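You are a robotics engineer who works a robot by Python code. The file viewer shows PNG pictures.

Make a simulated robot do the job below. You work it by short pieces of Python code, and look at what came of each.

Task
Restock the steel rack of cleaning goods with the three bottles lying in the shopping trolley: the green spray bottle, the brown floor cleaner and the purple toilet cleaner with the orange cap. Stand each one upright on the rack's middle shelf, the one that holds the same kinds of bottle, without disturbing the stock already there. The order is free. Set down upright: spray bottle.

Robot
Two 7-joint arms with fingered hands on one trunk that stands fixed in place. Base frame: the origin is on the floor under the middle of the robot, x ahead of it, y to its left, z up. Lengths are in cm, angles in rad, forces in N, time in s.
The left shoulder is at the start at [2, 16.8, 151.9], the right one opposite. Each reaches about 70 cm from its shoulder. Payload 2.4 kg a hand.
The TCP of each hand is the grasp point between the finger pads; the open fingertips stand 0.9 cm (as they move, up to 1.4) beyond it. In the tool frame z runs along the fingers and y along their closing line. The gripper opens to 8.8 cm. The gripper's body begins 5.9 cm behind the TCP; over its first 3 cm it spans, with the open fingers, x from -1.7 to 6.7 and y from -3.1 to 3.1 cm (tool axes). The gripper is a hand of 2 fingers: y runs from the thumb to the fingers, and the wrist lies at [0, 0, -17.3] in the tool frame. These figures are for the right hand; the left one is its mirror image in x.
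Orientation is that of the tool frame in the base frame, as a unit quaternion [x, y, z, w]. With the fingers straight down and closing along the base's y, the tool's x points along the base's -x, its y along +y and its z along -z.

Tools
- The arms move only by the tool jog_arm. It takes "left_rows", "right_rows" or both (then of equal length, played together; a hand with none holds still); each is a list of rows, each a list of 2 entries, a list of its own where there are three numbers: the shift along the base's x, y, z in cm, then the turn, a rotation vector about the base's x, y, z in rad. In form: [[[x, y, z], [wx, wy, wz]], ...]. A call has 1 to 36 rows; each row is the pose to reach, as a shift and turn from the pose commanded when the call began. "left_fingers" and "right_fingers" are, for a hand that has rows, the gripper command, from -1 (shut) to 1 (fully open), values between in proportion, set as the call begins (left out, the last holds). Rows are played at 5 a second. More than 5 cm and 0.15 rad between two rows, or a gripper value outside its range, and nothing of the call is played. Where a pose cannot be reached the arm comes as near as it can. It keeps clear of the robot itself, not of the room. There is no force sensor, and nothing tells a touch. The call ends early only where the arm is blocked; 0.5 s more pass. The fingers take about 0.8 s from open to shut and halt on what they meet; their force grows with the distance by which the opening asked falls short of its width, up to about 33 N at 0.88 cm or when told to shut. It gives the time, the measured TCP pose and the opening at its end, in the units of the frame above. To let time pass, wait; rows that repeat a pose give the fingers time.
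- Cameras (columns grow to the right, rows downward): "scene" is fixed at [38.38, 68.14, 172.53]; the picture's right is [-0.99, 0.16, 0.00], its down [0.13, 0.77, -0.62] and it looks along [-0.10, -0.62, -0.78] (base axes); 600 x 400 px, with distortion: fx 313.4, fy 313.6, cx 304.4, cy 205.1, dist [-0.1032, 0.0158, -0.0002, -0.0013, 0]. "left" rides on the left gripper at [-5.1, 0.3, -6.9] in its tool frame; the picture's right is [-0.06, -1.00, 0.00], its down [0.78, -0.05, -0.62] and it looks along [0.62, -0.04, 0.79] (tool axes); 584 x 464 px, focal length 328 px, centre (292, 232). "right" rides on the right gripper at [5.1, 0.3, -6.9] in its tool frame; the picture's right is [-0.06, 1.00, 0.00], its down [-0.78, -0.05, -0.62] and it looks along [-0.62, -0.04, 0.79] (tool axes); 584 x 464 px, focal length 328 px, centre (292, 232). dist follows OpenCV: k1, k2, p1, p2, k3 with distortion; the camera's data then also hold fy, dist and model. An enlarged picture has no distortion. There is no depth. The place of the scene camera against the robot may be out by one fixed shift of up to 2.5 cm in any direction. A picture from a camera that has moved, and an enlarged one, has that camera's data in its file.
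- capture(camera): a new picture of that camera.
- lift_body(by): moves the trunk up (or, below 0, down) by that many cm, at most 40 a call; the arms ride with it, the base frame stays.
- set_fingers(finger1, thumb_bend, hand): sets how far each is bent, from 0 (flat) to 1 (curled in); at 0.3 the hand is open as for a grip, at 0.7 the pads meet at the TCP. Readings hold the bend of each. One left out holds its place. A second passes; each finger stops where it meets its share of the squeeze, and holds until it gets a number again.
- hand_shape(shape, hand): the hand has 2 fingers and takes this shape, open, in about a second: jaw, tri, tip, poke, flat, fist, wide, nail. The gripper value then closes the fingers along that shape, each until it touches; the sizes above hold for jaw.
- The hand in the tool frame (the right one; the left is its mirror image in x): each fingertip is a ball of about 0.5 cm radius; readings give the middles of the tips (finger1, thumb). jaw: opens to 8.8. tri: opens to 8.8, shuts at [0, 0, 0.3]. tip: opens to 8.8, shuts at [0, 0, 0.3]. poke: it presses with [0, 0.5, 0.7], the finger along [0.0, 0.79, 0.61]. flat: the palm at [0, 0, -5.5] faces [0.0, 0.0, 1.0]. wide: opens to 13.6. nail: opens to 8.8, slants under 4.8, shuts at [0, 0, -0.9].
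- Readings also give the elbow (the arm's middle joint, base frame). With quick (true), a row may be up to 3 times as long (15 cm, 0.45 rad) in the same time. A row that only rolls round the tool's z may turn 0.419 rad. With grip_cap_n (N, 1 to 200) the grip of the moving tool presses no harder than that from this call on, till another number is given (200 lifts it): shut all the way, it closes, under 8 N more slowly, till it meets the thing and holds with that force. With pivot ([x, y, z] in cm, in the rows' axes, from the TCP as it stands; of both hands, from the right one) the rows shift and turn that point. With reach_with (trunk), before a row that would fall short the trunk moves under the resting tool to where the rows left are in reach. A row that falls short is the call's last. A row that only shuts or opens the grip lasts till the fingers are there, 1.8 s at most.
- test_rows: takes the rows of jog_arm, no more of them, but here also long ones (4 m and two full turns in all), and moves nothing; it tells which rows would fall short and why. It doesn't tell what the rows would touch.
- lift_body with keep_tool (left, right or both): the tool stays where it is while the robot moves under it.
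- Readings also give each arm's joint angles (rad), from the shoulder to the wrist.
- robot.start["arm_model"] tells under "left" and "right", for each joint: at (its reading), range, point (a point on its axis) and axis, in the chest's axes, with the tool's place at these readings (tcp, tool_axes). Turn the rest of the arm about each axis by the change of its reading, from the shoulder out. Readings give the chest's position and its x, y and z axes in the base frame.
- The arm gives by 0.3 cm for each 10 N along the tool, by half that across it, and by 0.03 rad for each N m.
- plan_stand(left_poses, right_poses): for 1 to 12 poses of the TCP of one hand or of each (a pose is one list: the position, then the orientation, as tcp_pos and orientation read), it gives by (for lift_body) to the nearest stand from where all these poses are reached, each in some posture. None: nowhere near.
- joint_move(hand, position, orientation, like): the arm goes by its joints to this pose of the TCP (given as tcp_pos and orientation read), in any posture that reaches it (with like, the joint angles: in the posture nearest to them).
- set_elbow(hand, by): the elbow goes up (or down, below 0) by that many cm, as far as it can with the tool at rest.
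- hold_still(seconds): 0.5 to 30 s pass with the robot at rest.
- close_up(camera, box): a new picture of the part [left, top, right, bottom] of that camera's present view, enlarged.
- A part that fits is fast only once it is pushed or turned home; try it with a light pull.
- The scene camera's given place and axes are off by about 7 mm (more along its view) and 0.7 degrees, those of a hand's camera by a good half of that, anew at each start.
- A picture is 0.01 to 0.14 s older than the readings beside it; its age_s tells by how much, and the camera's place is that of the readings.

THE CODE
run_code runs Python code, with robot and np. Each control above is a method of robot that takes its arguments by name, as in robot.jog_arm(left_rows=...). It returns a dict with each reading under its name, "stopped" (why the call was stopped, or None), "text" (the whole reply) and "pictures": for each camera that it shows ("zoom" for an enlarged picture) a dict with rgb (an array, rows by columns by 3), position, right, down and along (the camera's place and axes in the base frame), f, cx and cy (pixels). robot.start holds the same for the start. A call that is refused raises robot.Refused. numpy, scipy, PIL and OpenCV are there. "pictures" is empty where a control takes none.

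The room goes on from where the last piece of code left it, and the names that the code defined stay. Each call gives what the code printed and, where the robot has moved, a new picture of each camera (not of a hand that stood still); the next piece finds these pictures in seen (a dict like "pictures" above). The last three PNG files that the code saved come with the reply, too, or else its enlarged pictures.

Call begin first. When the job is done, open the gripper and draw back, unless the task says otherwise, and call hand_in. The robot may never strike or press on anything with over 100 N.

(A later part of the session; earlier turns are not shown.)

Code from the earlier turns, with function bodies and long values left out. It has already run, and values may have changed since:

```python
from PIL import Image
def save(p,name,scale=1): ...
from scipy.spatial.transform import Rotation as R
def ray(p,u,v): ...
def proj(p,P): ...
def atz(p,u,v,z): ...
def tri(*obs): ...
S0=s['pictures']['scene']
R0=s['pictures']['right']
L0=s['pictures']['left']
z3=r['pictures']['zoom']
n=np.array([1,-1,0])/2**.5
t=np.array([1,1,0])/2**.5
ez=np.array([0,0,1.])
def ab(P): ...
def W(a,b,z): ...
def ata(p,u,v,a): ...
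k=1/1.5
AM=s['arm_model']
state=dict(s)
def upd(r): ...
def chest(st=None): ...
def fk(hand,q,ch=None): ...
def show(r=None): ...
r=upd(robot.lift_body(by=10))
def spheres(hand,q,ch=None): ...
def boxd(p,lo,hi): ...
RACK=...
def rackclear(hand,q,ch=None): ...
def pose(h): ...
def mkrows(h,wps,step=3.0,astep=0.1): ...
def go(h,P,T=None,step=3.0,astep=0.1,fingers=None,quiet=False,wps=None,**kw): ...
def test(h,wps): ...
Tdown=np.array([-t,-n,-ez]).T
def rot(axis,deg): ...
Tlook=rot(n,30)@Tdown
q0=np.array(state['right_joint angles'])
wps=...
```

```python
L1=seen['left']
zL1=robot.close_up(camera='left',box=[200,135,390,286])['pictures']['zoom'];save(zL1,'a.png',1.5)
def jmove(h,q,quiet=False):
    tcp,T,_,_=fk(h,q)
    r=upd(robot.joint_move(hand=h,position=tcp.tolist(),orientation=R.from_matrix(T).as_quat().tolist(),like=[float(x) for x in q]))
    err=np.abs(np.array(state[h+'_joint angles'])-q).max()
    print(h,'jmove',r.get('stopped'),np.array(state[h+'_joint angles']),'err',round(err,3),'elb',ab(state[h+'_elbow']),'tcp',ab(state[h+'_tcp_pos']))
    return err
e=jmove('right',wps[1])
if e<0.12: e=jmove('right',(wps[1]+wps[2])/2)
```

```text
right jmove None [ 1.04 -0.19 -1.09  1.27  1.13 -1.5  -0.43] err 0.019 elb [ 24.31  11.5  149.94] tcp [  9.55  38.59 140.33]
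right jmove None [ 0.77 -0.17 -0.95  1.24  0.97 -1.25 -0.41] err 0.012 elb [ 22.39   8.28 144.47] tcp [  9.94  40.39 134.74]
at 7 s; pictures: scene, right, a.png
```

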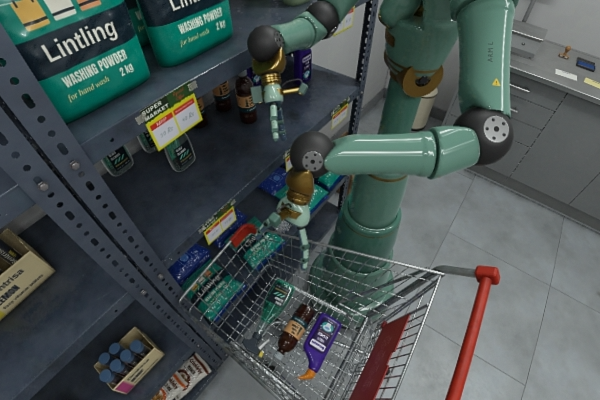

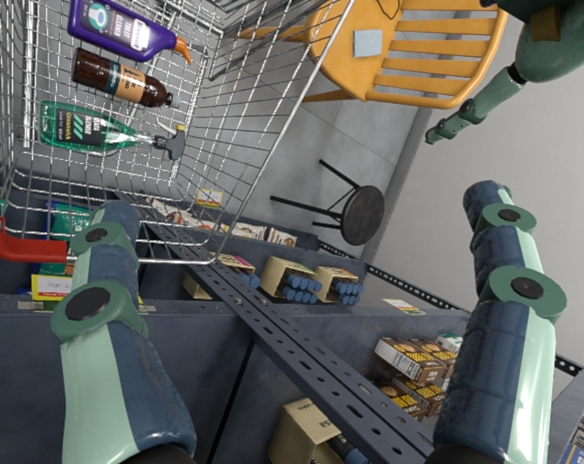

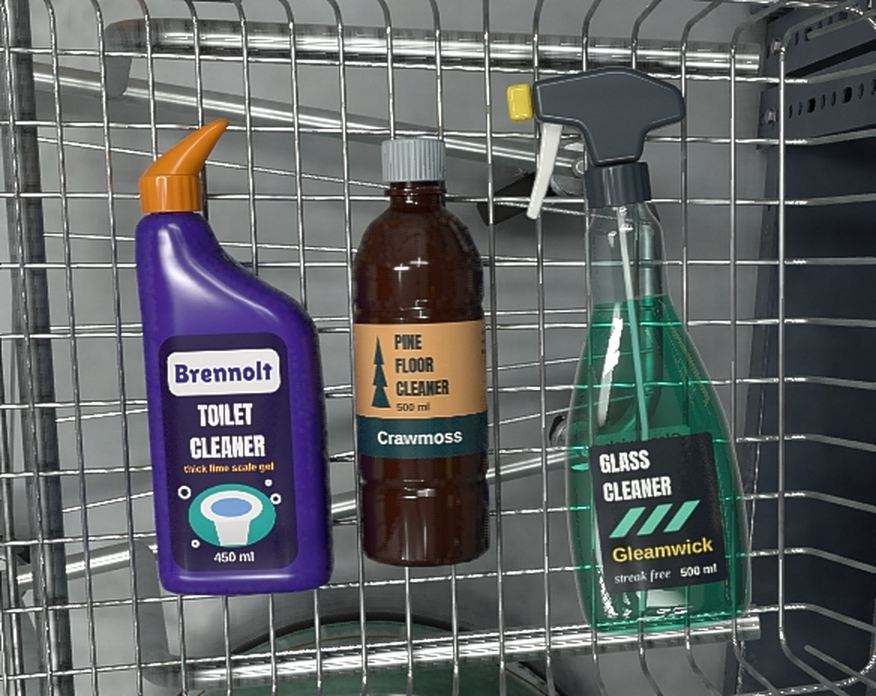

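```python
R1=seen['right']
zR1=robot.close_up(camera='right',box=[20,0,230,175])['pictures']['zoom'];save(zR1,'a.png',1.5)
Rv=[]
for q in [wps[2],(wps[2]+wps[3])/2,wps[3]]:
    e=jmove('right',q)
    if e>0.12: break
    Rv.append(robot.capture(camera='right')['pictures']['right'])
save(Rv[0],'b.png',1.5);save(Rv[1],'c.png',1.5)
```

```text
right jmove None [ 0.5  -0.13 -0.82  1.23  0.81 -1.   -0.38] err 0.034 elb [ 19.72   3.66 139.52] tcp [ 11.82  39.24 127.47]
right jmove None [ 0.25 -0.02 -0.68  1.21  0.6  -0.9  -0.26] err 0.04 elb [ 17.63  -2.55 136.26] tcp [ 16.62  31.05 116.1 ]
right jmove None [-0.01  0.06 -0.5   1.17  0.4  -0.8  -0.2 ] err 0.019 elb [ 14.81  -9.18 134.97] tcp [ 19.15  18.43 105.88]
at 11 s; pictures: scene, right, a.png, b.png, c.png
```

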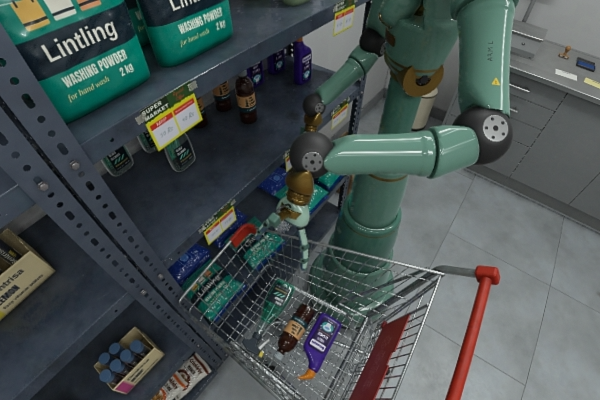

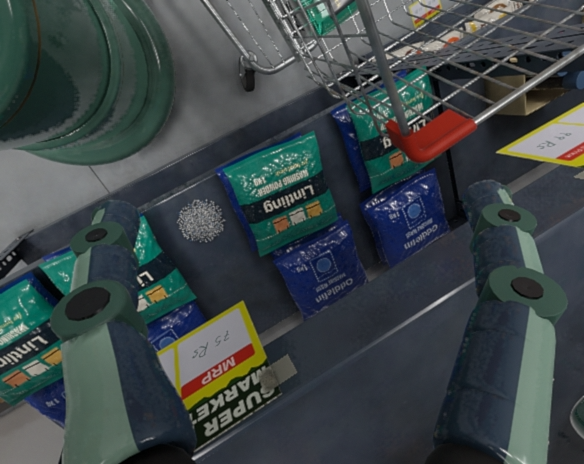

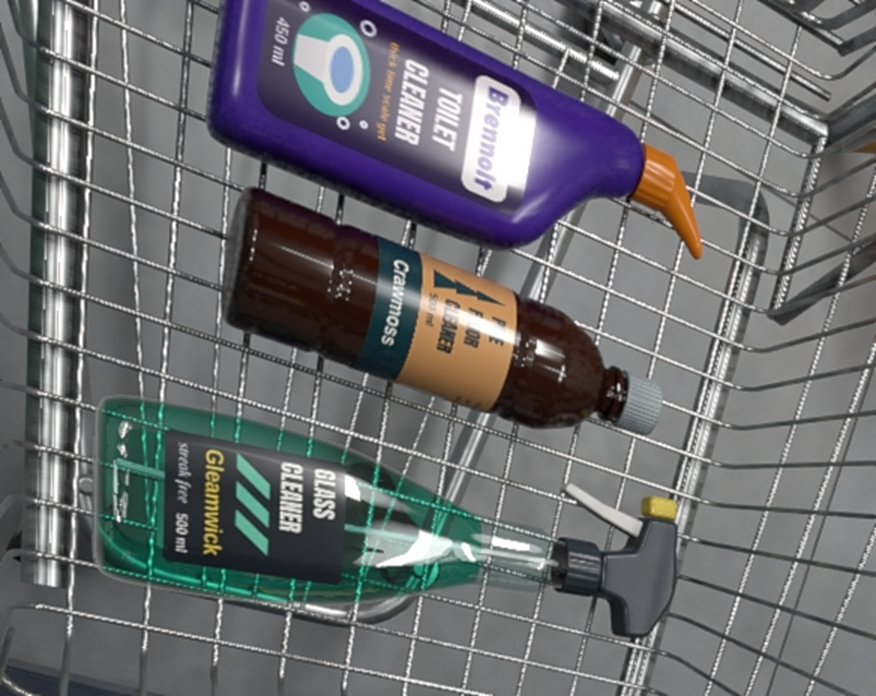

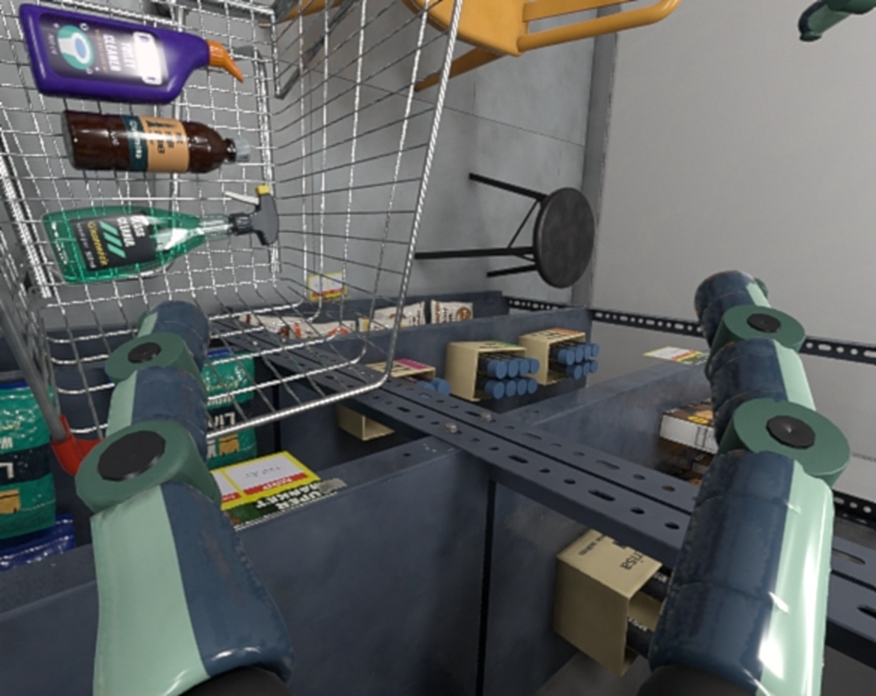

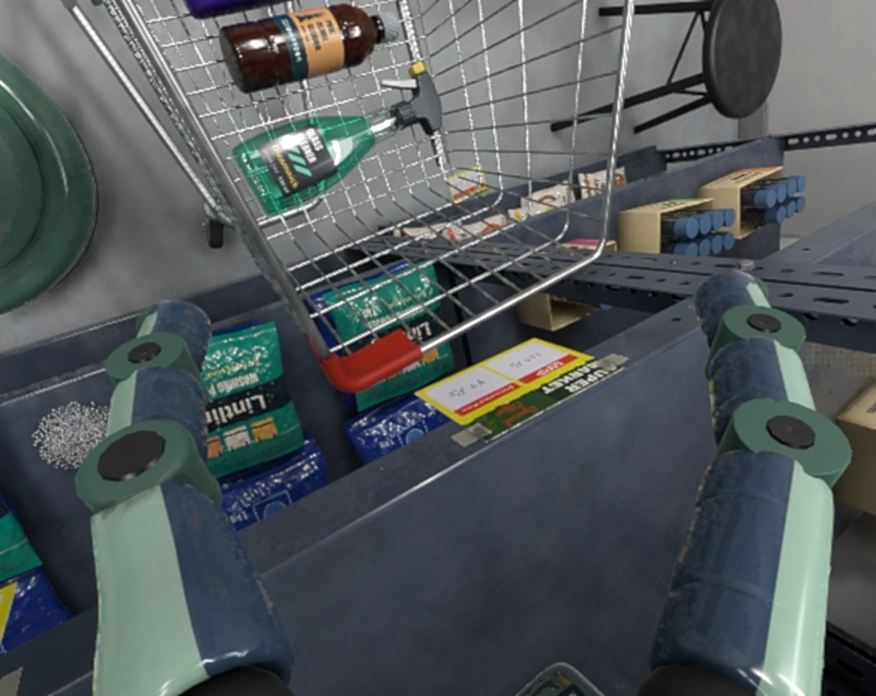

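```python
from scipy.optimize import least_squares
obs=[(Rv[1],262*k,572*k),(Rv[1],400*k,493*k),(Rv[2],197,457),(Rv[2],400,327),(Rv[2],470,281),(R0,140,0),(R0,450,268),(Rv[0],10*k,605*k),(Rv[0],455*k,452*k)]
def res(x):
    out=[]
    for p,u,v in obs:
        o,d=ray(p,u,v);P=W(x[0],20,x[1]);D=t+n*x[2];c=np.cross(d,D);out.append((P-o)@c/np.linalg.norm(c))
    return out
f=least_squares(res,[32,99,0]);print(f.x,np.array(res(f.x)))
def T2(*o):
    P,e=tri(*[(p,u*k,v*k) for p,u,v in o]);return ab(P),e
print('orange tip',T2((zL1,224,121),(zR1,698,256),(z3,442,510)))
print('yellow',T2((zL1,518,102),(zR1,659,507),(z3,279,399)))
print('trigger tip',T2((zL1,533,215),(zR1,568,489),(z3,315,333)))
print('G of glass',T2((zL1,604,463),(zR1,322,473),(z3,365,182)))
print('B of Brennolt',T2((zL1,181,373),(zR1,503,100),(z3,550,372)))
print('toilet logo',T2((zL1,232,510),(zR1,342,68),(z3,566,279)))
print('C crawmoss',T2((zL1,382,438),(zR1,402,266),(z3,467,262)))
print('gray cap',T2((zL1,414,160),(zR1,642,405),(z3,356,406)))
for q in [(wps[3]+wps[4])/2,wps[4],(wps[4]+wps[5])/2,wps[5]]:
    e=jmove('right',q)
    if e>0.12: break
```

```text
[ 30.95 100.76  -0.  ] [ 0.02  0.1  -0.14 -0.1  -0.03 -0.09 -0.19  0.31  0.09]
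orange tip (array([-10.19,  62.17,  62.32]), array([0.97, 0.59, 0.84]))
yellow (array([ 3.72, 63.66, 63.81]), array([0.99, 0.53, 0.91]))
trigger tip (array([ 4.68, 58.54, 63.78]), array([0.87, 0.38, 0.76]))
G of glass (array([ 8.64, 47.15, 64.63]), array([0.66, 0.27, 0.73]))
B of Brennolt (array([-11.57,  50.35,  64.48]), array([0.94, 0.49, 0.81]))
toilet logo (array([-8.96, 43.9 , 64.53]), array([0.91, 0.51, 0.91]))
C crawmoss (array([-2.01, 47.87, 65.75]), array([0.83, 0.35, 0.71]))
gray cap (array([-1.13, 60.79, 64.35]), array([0.87, 0.41, 0.71]))
right jmove None [-0.2   0.13 -0.37  1.16  0.27 -0.77 -0.09] err 0.019 elb [ 12.9  -14.14 135.33] tcp [ 20.12   6.35 101.09]
right jmove None [-0.39  0.19 -0.23  1.17  0.12 -0.75  0.02] err 0.029 elb [ 11.09 -19.16 136.18] tcp [20.06 -6.88 98.68]
right jmove None [-0.57  0.23 -0.11  1.23  0.05 -0.67  0.01] err 0.012 elb [  8.96 -22.71 138.1 ] tcp [ 19.16 -15.33  99.36]
right jmove None [-0.76  0.28 -0.01  1.29  0.01 -0.59  0.01] err 0.014 elb [  7.33 -27.15 141.12] tcp [ 18.91 -23.63 101.66]
at 16 s; pictures: scene, right
```

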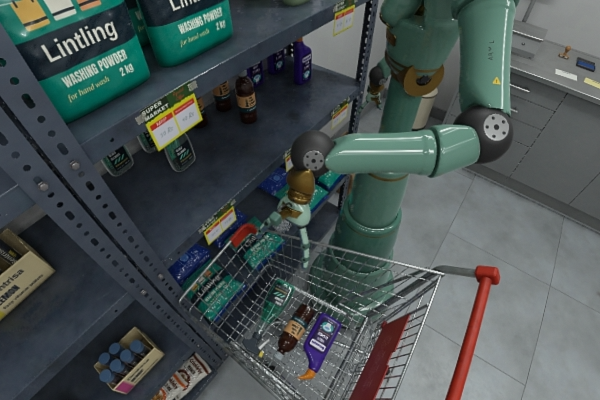

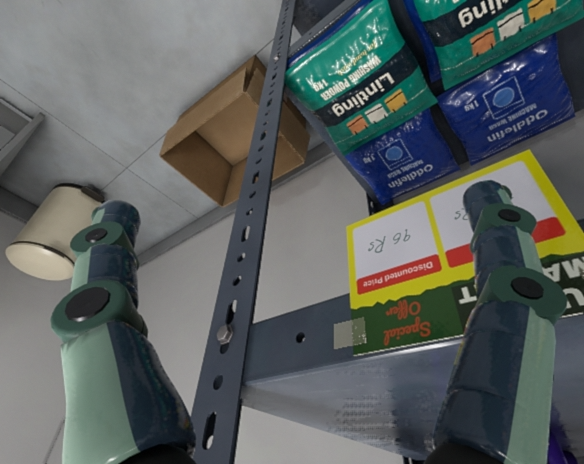

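```python
RACK=[([31,-42,135.8],[80,170,141.3]),([31,-42,95],[80,170,101]),([30.5,41,130.5],[32,54,141]),([30.5,-27,130.3],[32,-14,141]),([30.5,64,0],[36,72,200]),([30.5,-43,0],[36,-38,200]),([41,10,140],[80,66,175]),([31,-42,55],[80,170,72])]
def clr():
    for h in('left','right'):
        c=rackclear(h,state[h+'_joint angles']);print(h,'rack clear',round(c[0],1),c[1:])
r=upd(robot.lift_body(by=-10));show(r);clr()
r=upd(robot.lift_body(by=-10));show(r);clr()
```

```text
stopped: None
left tcp [ 37.99  42.39 118.12] ab [ -3.11  56.84 118.12] gap 8.79 elb ab [-22.99  33.78 139.56] q [ 0.26  1.09 -0.53  1.6  -2.55  1.15 -0.36]
right tcp [ -3.56 -30.11  91.61] ab [ 18.77 -23.81  91.61] gap 8.79 elb ab [  7.13 -27.19 131.4 ] q [-0.76  0.28 -0.    1.3   0.01 -0.59 -0.  ]
chest [0.09, 0.09, 151.96] [ 1.  0. -0.] t 17.7
left rack clear 28.8 ('hand', 4)
right rack clear 8.3 ('hand', 1)
stopped: None
left tcp [ 38.06  42.32 108.2 ] ab [ -3.01  56.84 108.2 ] gap 8.79 elb ab [-23.04  34.83 130.66] q [ 0.33  1.14 -0.65  1.6  -2.52  1.11 -0.3 ]
right tcp [ -3.61 -30.09  81.6 ] ab [ 18.72 -23.83  81.6 ] gap 8.79 elb ab [  7.54 -26.99 121.18] q [-0.75  0.28 -0.01  1.3   0.01 -0.58  0.01]
chest [0.16, 0.12, 141.98] [ 1.    0.   -0.01] t 19.5
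left rack clear 28.8 ('hand', 4)
right rack clear 9.7 ('fore', 1)
at 20 s; pictures: scene, right, left
```

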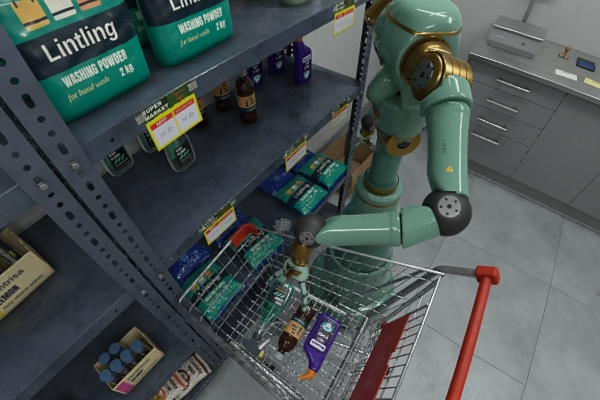

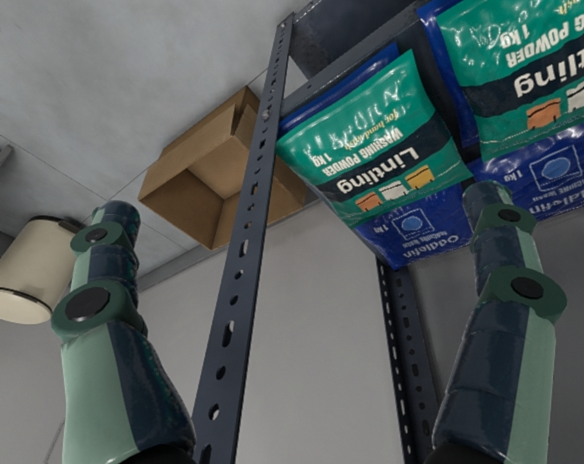

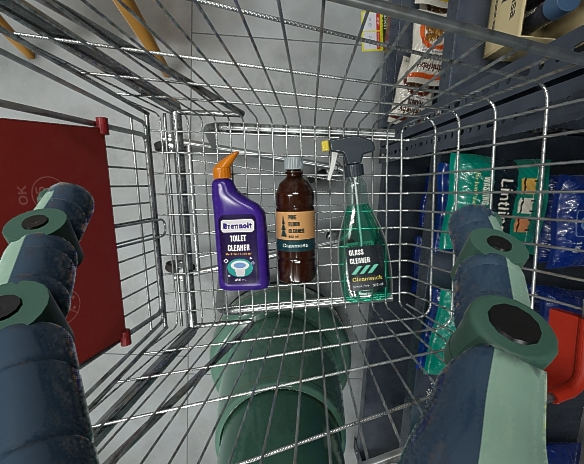

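```python
def zoomat(cam,P,half,name=None,scale=1.5):
    p=robot.capture(camera=cam)['pictures'][cam];u,v=proj(p,P);H,Wd=p['rgb'].shape[:2]
    hw=half;hh=half*H/Wd
    l=min(max(0,u-hw),Wd-2*hw);tp=min(max(0,v-hh),H-2*hh)
    z=robot.close_up(camera=cam,box=[int(l),int(tp),int(l+2*hw),int(tp+2*hh)])['pictures']['zoom']
    if name: save(z,name,scale)
    return z
go('left',W(-12,54,104),Tlook)
zA=zoomat('left',W(0,51,64),130,'a.png',2)
go('left',W(10,54,104),Tlook)
zB=zoomat('left',W(0,51,64),130,'b.png',2)
```

```text
stopped: None
left tcp [ 29.53  46.61 103.98] ab [-12.08  53.84 103.98] gap 8.79 elb ab [-27.29  33.29 134.79] q [-0.03  1.37 -0.66  1.66 -2.57  0.76 -0.06]
right tcp [ -3.65 -30.09  81.57] ab [ 18.7  -23.86  81.57] gap 8.79 elb ab [  7.54 -26.99 121.18] q [-0.75  0.28 -0.01  1.29  0.01 -0.58  0.01]
chest [0.12, 0.14, 141.98] [ 1.    0.   -0.01] t 21.4
stopped: None
left tcp [ 45.38  31.32 104.08] ab [  9.94  54.24 104.08] gap 8.79 elb ab [-12.13  34.61 124.72] q [ 0.61  0.71 -0.84  1.34 -2.75  1.24 -0.24]
right tcp [ -3.59 -30.14  81.55] ab [ 18.77 -23.85  81.55] gap 8.79 elb ab [  7.45 -27.14 121.21] q [-0.76  0.28 -0.01  1.3   0.01 -0.59  0.01]
chest [0.32, 0.05, 141.76] [ 1.    0.   -0.01] t 24.1
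at 24 s; pictures: scene, left, a.png, b.png
```

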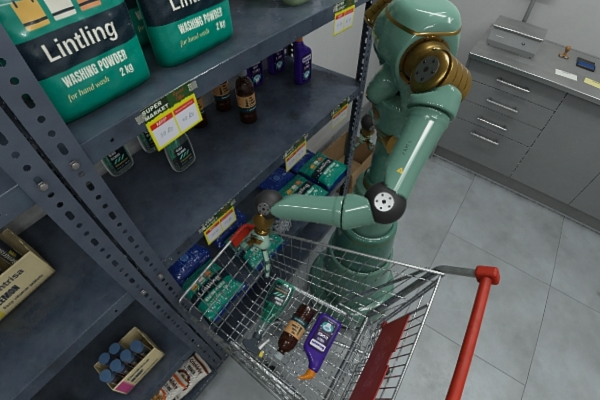

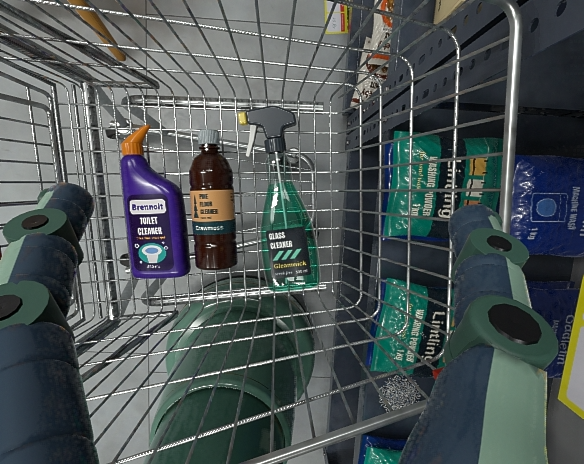

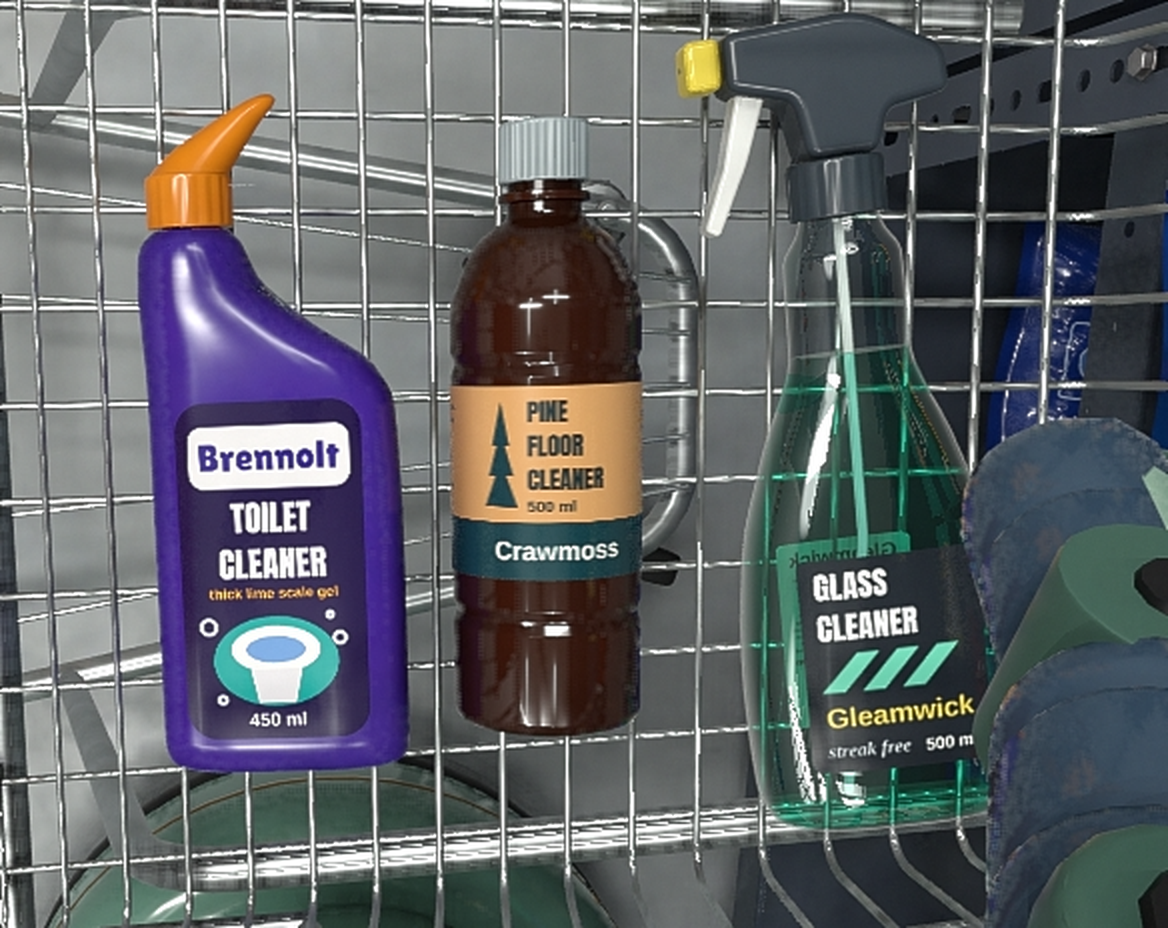

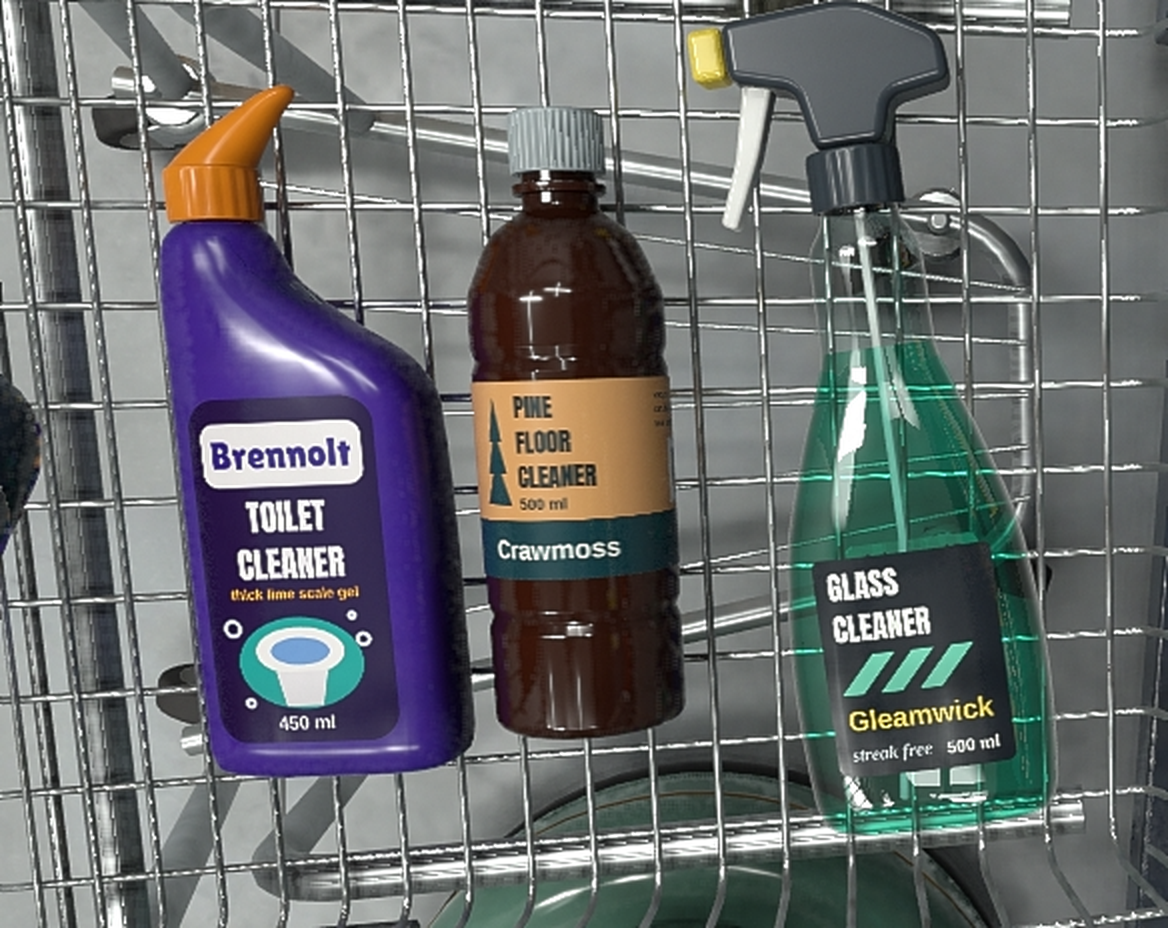

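```python
def T3(nm,A,B,pa=None,pb=None,sc=2):
    P,e=tri((pa or zA,A[0]/sc,A[1]/sc),(pb or zB,B[0]/sc,B[1]/sc));print(nm,ab(P),e);return ab(P)
T3('orange tip',(270,97),(290,88))
T3('pur B',(207,457),(219,456)); T3('pur t',(332,455),(343,453))
T3('pur logo',(276,650),(300,651)); T3('pur 450',(278,719),(307,722))
T3('pur bubble L',(209,627),(233,629));T3('pur bubble R',(340,637),(364,638))
T3('pur collar',(189,200),(213,193))
T3('br tree tip',(500,403),(493,399));T3('br C',(502,551),(504,549));T3('br s',(613,549),(615,547));T3('br PINE E',(563,411),(547,406))
T3('br cap',(544,148),(556,139))
T3('yellow',(700,68),(710,57));T3('trigger',(713,233),(731,226))
T3('G',(821,587),(834,587));T3('Gleam G',(836,718),(858,721));T3('500',(936,744),(957,745));T3('R',(911,621),(923,622));T3('stripe',(955,643),(972,643))
T3('collar',(836,187),(853,179))
T3('wire',(372,303),(422,303));T3('wire',(703,214),(758,207));T3('wire2',(700,565),(713,564));
def onz(p,pts,z,sc=2): return [ab(atz(p,u/sc,v/sc,z))[:2] for u,v in pts]
```

```text
orange tip [-11.01  62.96  60.15] [0.07 0.07]
pur B [-12.58  50.59  62.41] [0.03 0.03]
pur t [-8.35 50.91 62.76] [0.05 0.05]
pur logo [-9.88 44.06 62.63] [0.06 0.06]
pur 450 [-9.67 41.59 62.6 ] [0.05 0.05]
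pur bubble L [-12.23  44.68  62.36] [0.04 0.04]
pur bubble R [-7.69 44.63 62.71] [0.06 0.06]
pur collar [-13.64  59.34  60.15] [0.07 0.07]
br tree tip [-3.03 53.02 64.18] [0.05 0.05]
br C [-2.61 48.13 64.26] [0.07 0.07]
br s [ 1.04 48.41 64.5 ] [0.06 0.06]
br PINE E [-1.12 52.9  64.98] [0.06 0.06]
br cap [-1.7  61.59 61.68] [0.07 0.07]
yellow [ 3.33 64.47 61.82] [0.07 0.07]
trigger [ 4.22 59.06 62.04] [0.06 0.06]
G [ 8.23 47.43 64.37] [0.05 0.05]
Gleam G [ 9.23 42.94 64.39] [0.04 0.04]
500 [12.56 42.33 64.82] [0.08 0.08]
R [11.21 46.48 64.82] [0.04 0.04]
stripe [12.87 45.8  64.67] [0.06 0.06]
collar [ 8.21 60.79 62.19] [0.06 0.06]
wire [-6.92 56.1  59.  ] [0.01 0.01]
wire [ 4.81 59.99 58.95] [0.08 0.08]
wire2 [ 4.19 47.93 63.99] [0.06 0.06]
at 24 s; pictures: none, as the robot has not moved
```

```python
print('purple A',onz(zA,[(139,275),(150,480),(165,740),(401,430),(409,735),(200,770),(380,765)],61.2))
print('purple B',onz(zB,[(160,270),(213,740)],61.8),onz(zB,[(441,420),(472,730)],59.5))
print('brown A',onz(zA,[(453,390),(458,700),(641,390),(639,700),(548,735),(544,117)],61.8))
print('brown B',onz(zB,[(474,385),(496,700),(670,385),(683,700),(590,737),(556,107)],61.8))
print('spray B',onz(zB,[(817,350),(800,460),(790,570),(797,700),(818,810),(935,345),(990,440),(1035,550),(1054,680),(1055,790),(930,828),(850,3),(855,180)],62))
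print('spray A',onz(zA,[(783,360),(758,460),(741,580),(744,700),(765,810),(912,350),(965,460)],62))
for h,p in(('left',seen['left']),):
    P,Q=pose(h)
    print([proj(p,P+Q.apply(f)) for f in state[h+'_fingertips']])
```

```text
purple A [array([-15.21,  56.58]), array([-14.54,  49.54]), array([-13.61,  40.21]), array([-5.86, 51.73]), array([-4.84, 40.78]), array([-12.3 ,  39.15]), array([-5.81, 39.62])]
purple B [array([-14.69,  56.67]), array([-13.22,  40.63])] [array([-6.08, 52.03]), array([-4.91, 40.77])]
brown A [array([-4.23, 53.24]), array([-3.27, 42.3 ]), array([ 2.3 , 53.57]), array([ 3.22, 42.59]), array([ 0.05, 41.16]), array([-1.81, 62.52])]
brown B [array([-4.3, 53.4]), array([-3.45, 42.51]), array([ 2.3 , 53.74]), array([ 3.05, 42.8 ]), array([-0.17, 41.32]), array([-1.69, 62.67])]
spray B [array([ 7.24, 55.18]), array([ 6.81, 51.43]), array([ 6.62, 47.61]), array([ 7.04, 43.03]), array([ 7.94, 39.08]), array([11.22, 55.55]), array([13.27, 52.44]), array([15.05, 48.72]), array([16.01, 44.16]), array([16.3 , 40.18]), array([11.94, 38.59]), array([ 7.86, 66.47]), array([ 8.27, 60.84])]
spray A [array([ 7.08, 54.86]), array([ 6.56, 51.37]), array([ 6.38, 47.12]), array([ 6.92, 42.81]), array([ 8.09, 38.79]), array([11.54, 55.43]), array([13.86, 51.74])]
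[array([103.49, 206.49]), array([477.11, 224.09])]
at 24 s; pictures: none, as the robot has not moved
```

```python
def ik(h,P,T,q0,ch=None,elb=None,w=0.02):
    rng=np.array(AM[h]['range']);q0=np.clip(q0,rng[:,0]+.02,rng[:,1]-.02)
    def f(q):
        tcp,Tq,pts,_=fk(h,q,ch)
        e=[*(tcp-P),*(20*R.from_matrix(Tq@T.T).as_rotvec())]
        e+=list(w*(q-q0)) if elb is None else list(0.02*(pts[3]-elb))
        return e
    o=least_squares(f,q0,bounds=(rng[:,0]+.01,rng[:,1]-.01))
    return o.x,np.linalg.norm(o.fun[:6])
def segd(p,A,B):
    A=np.array(A,float);B=np.array(B,float);u=np.clip((p-A)@(B-A)/((B-A)@(B-A)),0,1);return np.linalg.norm(p-A-u*(B-A))
print(tri((L1,92,428),(S0,441,273)),ab(tri((L1,484,115),(S0,181,299))[0]))
RIM=[((29,37,85),(-30,25,99)),((29,37,85),(28,69,85)),((28,69,85),(-30,79,99)),((-30,25,99),(-30,79,99)),((-38,23,106),(-38,80,106)),((-30,25,99),(-38,23,106))]
def trolclear(h,q,ch=None):
    return min((segd(ab(p),A,B)-rad,nm,i) for p,rad,nm in spheres(h,q,ch) for i,(A,B) in enumerate(RIM))
Tplace=np.array([-ez,t,n]).T
def CH(z): return (np.array([0.3,0.1,z]),np.eye(3))
ql=np.array(state['left_joint angles'])
for nm,P,T in [('spray',W(11,47,60.5),Tdown),('brown',W(-0.7,49,60.5),Tdown),('purple',W(-9.8,47.5,60.2),Tdown)]:
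    for z in (115,110,106,102):
        q,e=ik('left',P,T,ql,CH(z),elb=W(-25,35,140));tcp,Tq,pts,_=fk('left',q,CH(z))
        print(nm,z,round(e,2),q,'elb',ab(pts[3]),trolclear('left',q,CH(z)))
for nm,P,T in [('pspray',W(46,39,110),Tplace),('pspray2',W(44,53,110),Tplace),('pbrown',W(54,19.5,110),Tplace),('ppurple',W(44,-5,110),rot(ez,-15)@Tplace),('ppurple',W(45,-15,110),rot(ez,-20)@Tplace)]:
    for z in (140,130,120,112):
        q,e=ik('left',P,T,ql,CH(z),elb=W(5,45,125));tcp,Tq,pts,_=fk('left',q,CH(z))
        print(nm,z,round(e,2),q,'elb',ab(pts[3]),round(trolclear('left',q,CH(z))[0],1),rackclear('left',q,CH(z)))
```

```text
(array([-7.1 , 35.51, 91.19]), array([0.24, 0.24])) [24.51 68.74 90.77]
spray 115 2.08 [ 0.77  0.26 -1.37  0.22 -1.73  0.77 -0.85] elb [ 0.04 29.79 96.33] (np.float64(-2.6572348364740197), 'fore', 0)
spray 110 0.05 [ 1.08  0.37 -2.38  0.58 -0.89  0.68 -0.7 ] elb [-0.57 34.33 96.22] (np.float64(-0.13652498893278686), 'upper', 0)
spray 106 0.03 [ 1.3   0.46 -2.51  0.92 -0.97  0.61 -0.52] elb [-1.4  37.24 97.38] (np.float64(1.2620564722352432), 'upper', 0)
spray 102 0.03 [ 1.47  0.53 -2.56  1.13 -1.06  0.62 -0.4 ] elb [-2.41 38.66 97.37] (np.float64(0.20081521381072331), 'upper', 0)
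brown 115 0.31 [ 0.78  0.46 -2.17  0.26 -0.72  0.67 -1.18] elb [-5.7  32.11 96.21] (np.float64(-1.8325730278688566), 'upper', 0)
brown 110 0.03 [ 1.13  0.7  -2.44  0.9  -0.93  0.49 -0.81] elb [-8.35 37.86 99.01] (np.float64(2.6584025032408984), 'upper', 0)
brown 106 0.02 [ 1.34  0.78 -2.56  1.15 -1.06  0.48 -0.64] elb [-9.52 39.43 99.31] (np.float64(1.8895454609961782), 'upper', 0)
brown 102 0.02 [ 1.5   0.89 -2.56  1.33 -1.25  0.56 -0.5 ] elb [-11.76  40.03  98.52] (np.float64(0.06104254554595112), 'upper', 0)
purple 115 0.04 [ 0.8   0.76 -2.22  0.68 -0.72  0.44 -1.21] elb [-12.53  35.09  99.21] (np.float64(2.0451140517840685), 'upper', 0)
purple 110 0.02 [ 1.12  0.92 -2.49  1.09 -0.95  0.35 -0.91] elb [-14.17  38.27 100.47] (np.float64(3.1706859897442143), 'upper', 0)
purple 106 0.02 [ 1.32  1.04 -2.56  1.3  -1.24  0.39 -0.67] elb [-16.35  38.99 100.23] (np.float64(1.6331026817354237), 'upper', 0)
purple 102 0.01 [ 1.5   1.17 -2.56  1.47 -1.45  0.52 -0.54] elb [-19.35  38.6   98.98] (np.float64(-0.6857758007897017), 'upper', 0)
pspray 140 2.95 [ 1.   -0.08 -1.57  0.21 -2.48 -0.61 -0.97] elb [  8.96  25.57 125.63] 21.3 (np.float64(6.303818864846363), 'hand', 1)
pspray 130 0.01 [ 1.3   0.1  -2.03  0.66 -1.78 -0.55 -1.19] elb [  7.7   31.52 121.61] 19.7 (np.float64(4.501471819846619), 'fore', 1)
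pspray 120 0.01 [ 1.63  0.21 -2.17  1.03 -1.36 -0.47 -1.41] elb [  6.13  34.67 120.16] 19.7 (np.float64(4.493650433891948), 'fore', 1)
pspray 112 0.0 [ 1.86  0.22 -2.25  1.12 -1.26 -0.4  -1.34] elb [  5.37  34.4  118.1 ] 16.7 (np.float64(4.492718099549337), 'fore', 1)
pspray2 140 8.44 [ 1.07  0.1  -1.44  0.21 -2.78 -0.59 -0.71] elb [  6.64  30.01 127.33] 25.1 (np.float64(8.101643039859981), 'hand', 2)
pspray2 130 4.9 [ 1.23  0.11 -1.66  0.21 -2.67 -0.63 -0.54] elb [  7.47  31.39 120.88] 22.8 (np.float64(6.376271169567559), 'hand', 1)
pspray2 120 2.99 [ 1.2   0.04 -0.13  0.42 -1.57  0.71 -2.99] elb [  7.51  32.26 112.95] 16.7 (np.float64(5.514240251809397), 'hand', 1)
pspray2 112 1.91 [ 1.41  0.04 -0.12  0.25 -1.56  0.75 -2.99] elb [  8.24  32.82 110.57] 14.1 (np.float64(4.651558252386451), 'hand', 1)
pbrown 140 3.7 [ 0.92 -0.39 -1.57  0.32 -1.91 -0.42 -1.67] elb [ 12.11  17.48 125.5 ] 28.2 (np.float64(6.766320269173093), 'hand', 1)
pbrown 130 0.03 [ 1.18 -0.35 -1.91  0.54 -1.18 -0.44 -1.95] elb [ 13.67  20.73 120.03] 26.6 (np.float64(4.219185728283887), 'fore', 1)
pbrown 120 0.05 [ 0.85 -0.39 -0.65  0.97 -2.85  0.28 -1.58] elb [ 11.97  18.77 105.73] 15.8 (np.float64(3.1907523920082337), 'fore', 1)
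pbrown 112 0.28 [ 1.   -0.39 -0.63  1.06 -2.85  0.48 -1.48] elb [ 13.34  20.16 100.9 ] 12.0 (np.float64(1.5322892359129714), 'fore', 1)
ppurple 140 0.6 [ 0.53 -0.39 -1.59  0.87 -1.61 -0.45 -2.49] elb [  7.21  12.6  119.38] 28.3 (np.float64(4.767936664193442), 'hand', 1)
ppurple 130 2.12 [ 0.21 -0.39 -1.03  1.33 -2.85  0.18 -1.86] elb [  3.01   8.91 106.81] 21.0 (np.float64(3.928859363280395), 'hand', 1)
ppurple 120 3.94 [ 0.44 -0.39 -1.04  1.55 -2.85  0.49 -1.63] elb [ 6.52 12.4  98.82] 15.5 (np.float64(3.6512135685170692), 'fore', 1)
ppurple 112 3.25 [ 1.96 -0.39 -1.74  1.61 -2.85  0.88  0.29] elb [ 14.47  19.84 120.69] 17.2 (np.float64(6.846982835004653), 'hand', 1)
ppurple 140 6.29 [ 0.42 -0.39 -1.57  1.03 -1.41 -0.32 -2.85] elb [  5.59  10.98 118.21] 27.8 (np.float64(6.326329170124623), 'hand', 1)
ppurple 130 6.73 [ 0.33 -0.39 -1.26  1.27 -2.85  0.14 -1.66] elb [  4.62  10.18 107.61] 20.9 (np.float64(3.7811758736712022), 'hand', 1)
ppurple 120 7.87 [ 0.75 -0.39 -1.33  1.46 -2.85  0.43 -1.19] elb [ 10.51  16.   102.97] 15.5 (np.float64(4.105605001157755), 'hand', 1)
ppurple 112 7.51 [ 1.55 -0.39 -1.51  1.57 -2.85  0.67 -0.26] elb [ 15.61  20.95 111.89] 17.2 (np.float64(6.606294412422358), 'hand', 1)
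at 24 s; pictures: none, as the robot has not moved
```

```python
LB=seen['left']
obs=[(L0,237,264),(L0,428,3),(L1,92,429),(L1,450,337),(LB,245,461),(LB,428,408),(Rv[0],3*k,292*k),(Rv[0],52*k,420*k),(Rv[1],128*k,3*k),(Rv[1],315*k,340*k),(Rv[2],362,2),(Rv[2],403,125),(R0,335,2),(R0,304,60)]
def res(x):
    out=[]
    for p,u,v in obs:
        o,d=ray(p,u,v);P=W(0,x[0],x[1]);D=n+t*x[2]+ez*x[3];c=np.cross(d,D);out.append((P-o)@c/np.linalg.norm(c))
    return out
f=least_squares(res,[32,90,0.2,-0.2],loss='soft_l1',f_scale=0.3);print(f.x,np.array(res(f.x)))
rimx=f.x
def rimP(a): return np.array([a,rimx[0]+rimx[2]*a,rimx[1]+rimx[3]*a])
print(rimP(-30),rimP(28))
from PIL import ImageDraw
def overlay(p,lines,name,sc=2):
    im=Image.fromarray(p['rgb'].astype(np.uint8));im=im.resize((im.width*sc,im.height*sc),Image.LANCZOS);d=ImageDraw.Draw(im)
    for L in lines:
        pts=[tuple(proj(p,P)*sc) for P in L if (np.array(P)-p['position'])@p['along']>1]
        if len(pts)>1:d.line(pts,fill=(255,255,0),width=1)
        elif pts: d.ellipse([pts[0][0]-3,pts[0][1]-3,pts[0][0]+3,pts[0][1]+3],outline=(255,255,0))
    im.save(name)
rimL=[[W(*rimP(a)) for a in np.linspace(-30,28,12)]]
overlay(S0,rimL,'a.png');overlay(L1,rimL,'b.png')
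```

```text
[30.56 90.5   0.21 -0.22] [ 0.03  0.35 -0.27 -1.82  0.54 -0.08  0.49  0.15 -0.01  0.21 -0.13  0.05 -0.47 -0.27]
[-30.    24.33  97.16] [28.   36.37 84.28]
at 24 s; pictures: a.png, b.png
```

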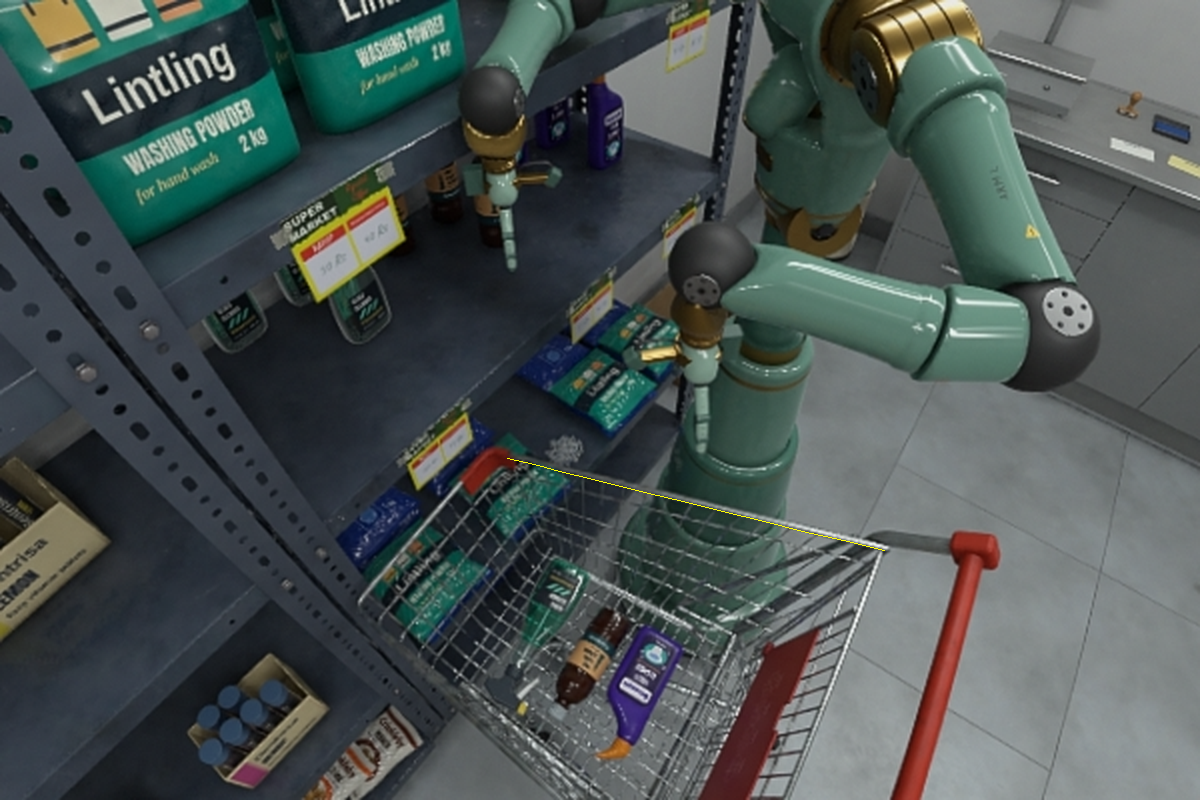

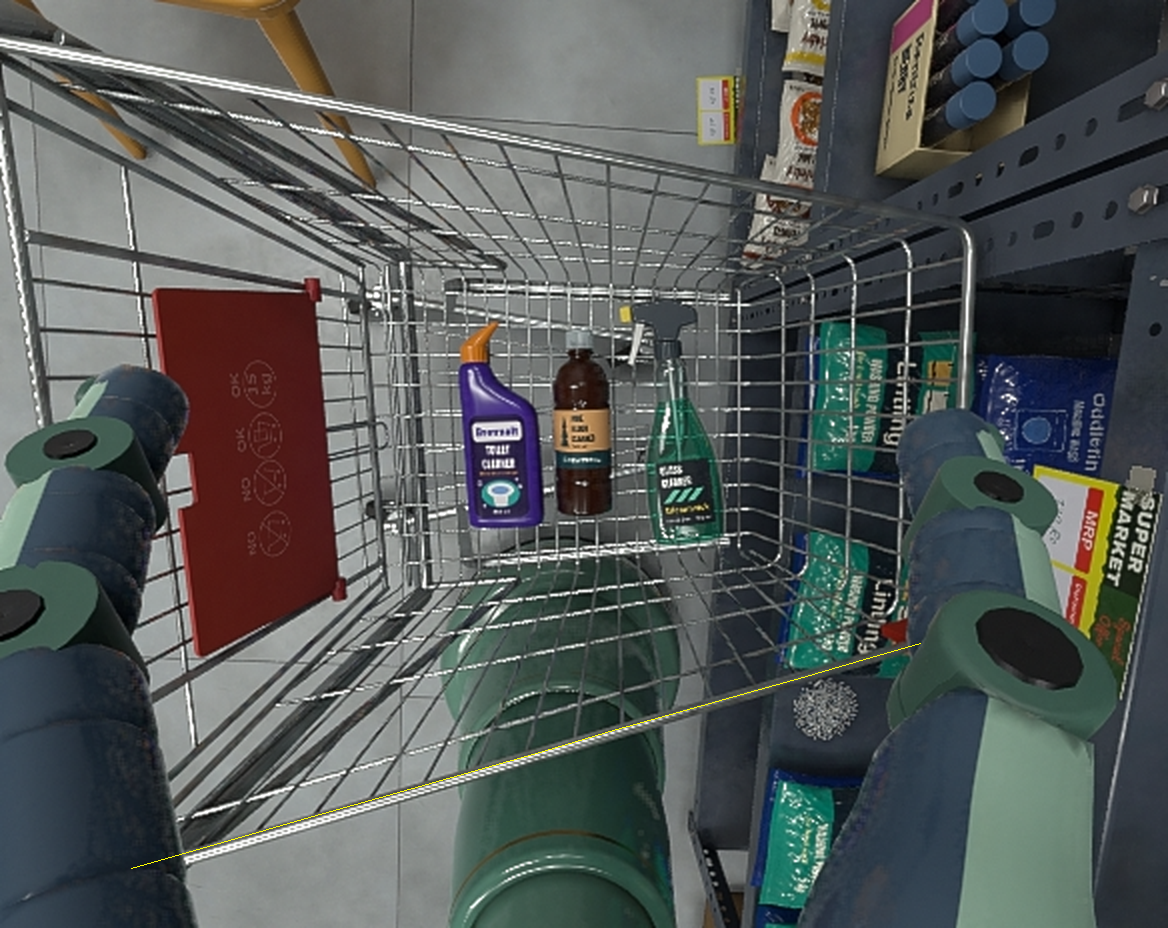

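```python
RIM=[(tuple(rimP(29)),tuple(rimP(-30))),((29,37,85),(28,69,85)),((28,69,85),(-30,79,98)),((-30,24.5,97.5),(-30,79,98)),((-38,23,106),(-38,80,106)),((-30,25,98),(-38,23,106))]
def spheres(hand,q,ch=None):
    tcp,T,pts,_=fk(hand,q,ch); out=[]
    for A,B,rad,nm in [(pts[1],pts[3],4.6,'upper'),(pts[3],pts[4],4.4,'fore'),(pts[4],pts[5],4.2,'fore2')]:
        for u in np.linspace(0,1,12): out.append((A+(B-A)*u,rad,nm))
    sx=1 if hand=='right' else -1
    for p,rad in [([0,0,-12],4),([0,0,-8],4.5),([5*sx,0,-8],3),([0,4.5,-3],1.8),([0,-4.5,-3],1.8),([0,4.9,0],1),([0,-4.9,0],1)]:
        out.append((tcp+T@np.array(p),rad,'hand'))
    return out
def clr():
    for h in('left','right'):
        c=rackclear(h,state[h+'_joint angles']);d=trolclear(h,state[h+'_joint angles']);print(h,'rack clear',round(c[0],1),c[1:],'trolley',round(d[0],1),d[1:])
go('left',W(8,48,116),Tlook,quiet=True)
r=upd(robot.lift_body(by=-12,keep_tool='left'));show(r);clr()
print(test('left',[(W(15,39,116),Tplace)]))
```

```text
stopped: None
left tcp [ 39.64  28.17 116.01] ab [  8.11  47.95 116.01] gap 8.79 elb ab [-14.81  38.84 120.42] q [ 0.89  0.95 -0.64  2.07 -2.37  2.02 -0.16]
right tcp [ -3.57 -30.12  69.53] ab [ 18.77 -23.82  69.53] gap 8.79 elb ab [  7.69 -26.67 109.39] q [-0.75  0.28 -0.01  1.29  0.01 -0.57  0.01]
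chest [0.7, 0.0, 129.96] [ 1.    0.   -0.02] t 27.9
left rack clear 18.4 ('fore2', 2) trolley 22.9 ('upper', 4)
right rack clear 8.3 ('hand', 7) trolley 50.1 ('fore2', 0)
every row is in reach
left fingertips at the last pose, as now bent (base frame): [[41.9, 20.1, 115.9], [34.8, 13.2, 115.9]]
at 28 s; pictures: scene, right, left
```

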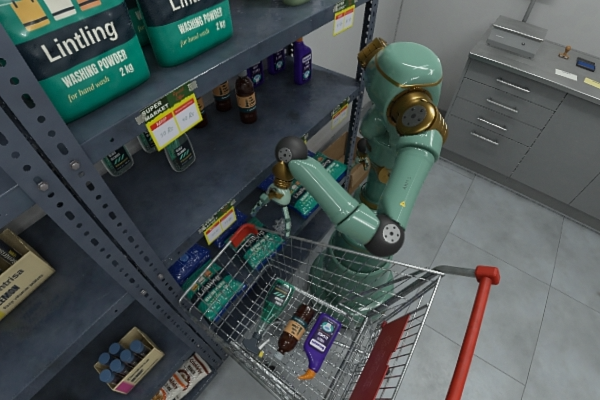

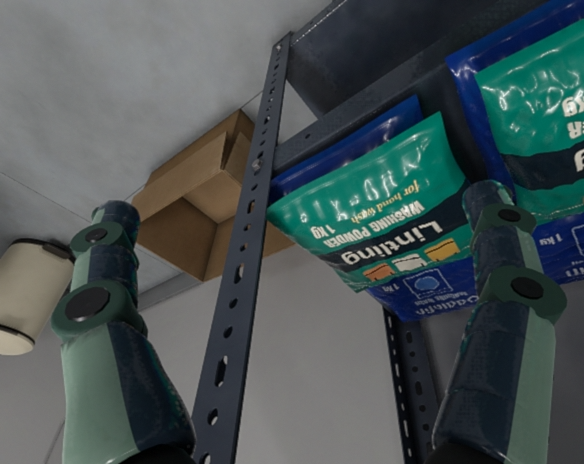

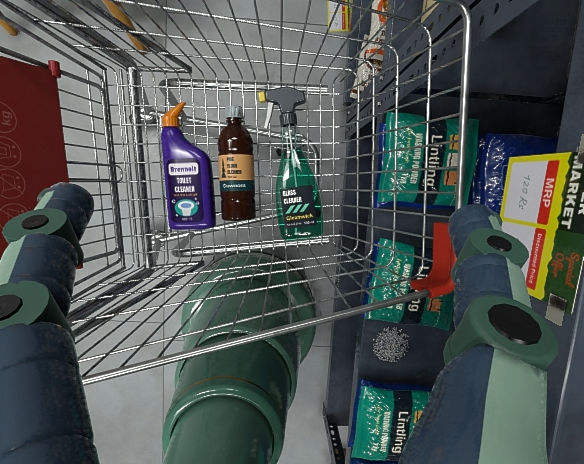

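```python
go('left',W(18,42,118),Tplace);clr()
zj=zoomat('scene',pose('left')[0]-n*8,50,'a.png',1.5)
r=upd(robot.hand_shape(shape='wide',hand='left'));print(r['text'])
zw=zoomat('scene',pose('left')[0]-n*8,50,'b.png',1.5)
```

```text
stopped: None
left tcp [ 42.34  16.97 117.88] ab [ 17.94  41.94 117.88] gap 8.79 elb ab [-23.12  36.45 122.57] q [ 0.55  1.28 -0.83  2.02 -2.67 -0.19 -0.83]
right tcp [ -3.6  -30.11  69.5 ] ab [ 18.75 -23.84  69.5 ] gap 8.79 elb ab [  7.69 -26.67 109.39] q [-0.74  0.28 -0.01  1.29  0.01 -0.57  0.01]
chest [0.66, 0.03, 130.0] [ 1.    0.   -0.02] t 32.6
left rack clear 16.6 ('hand', 2) trolley 17.5 ('upper', 4)
right rack clear 8.3 ('hand', 7) trolley 50.1 ('fore2', 0)
clock: 33.5
left_tcp_pos: [42.47, 16.86, 117.93]
left_orientation: [0.269, 0.655, -0.272, 0.652]
left_finger_gap: 13.62
left_shape: wide
left_bend: [0.0, 0.0]
left_fingertips: [[-0.01, 7.23, -1.25], [-0.04, -7.33, -1.37]]
left_joint angles: [0.557, 1.278, -0.84, 2.014, -2.674, -0.19, -0.827]
left_elbow: [9.43, 42.12, 122.57]
right_tcp_pos: [-3.6, -30.11, 69.5]
right_orientation: [0.636, 0.765, -0.086, 0.053]
right_finger_gap: 8.79
right_shape: jaw
right_bend: [0.3, 0.3]
right_fingertips: [[0.04, 4.89, 0.39], [-0.01, -4.98, 0.3]]
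right_joint angles: [-0.744, 0.283, -0.01, 1.29, 0.007, -0.571, 0.012]
right_elbow: [-13.42, -24.3, 109.39]
trunk travel left (down, up): [-52.8, 32.2]
chest position: [0.66, 0.03, 130.01]
chest axes: [[0.9997, 0.0, -0.024], [0.0, 1.0, -0.0006], [0.024, 0.0006, 0.9997]]
at 34 s; pictures: scene, left, a.png, b.png
```

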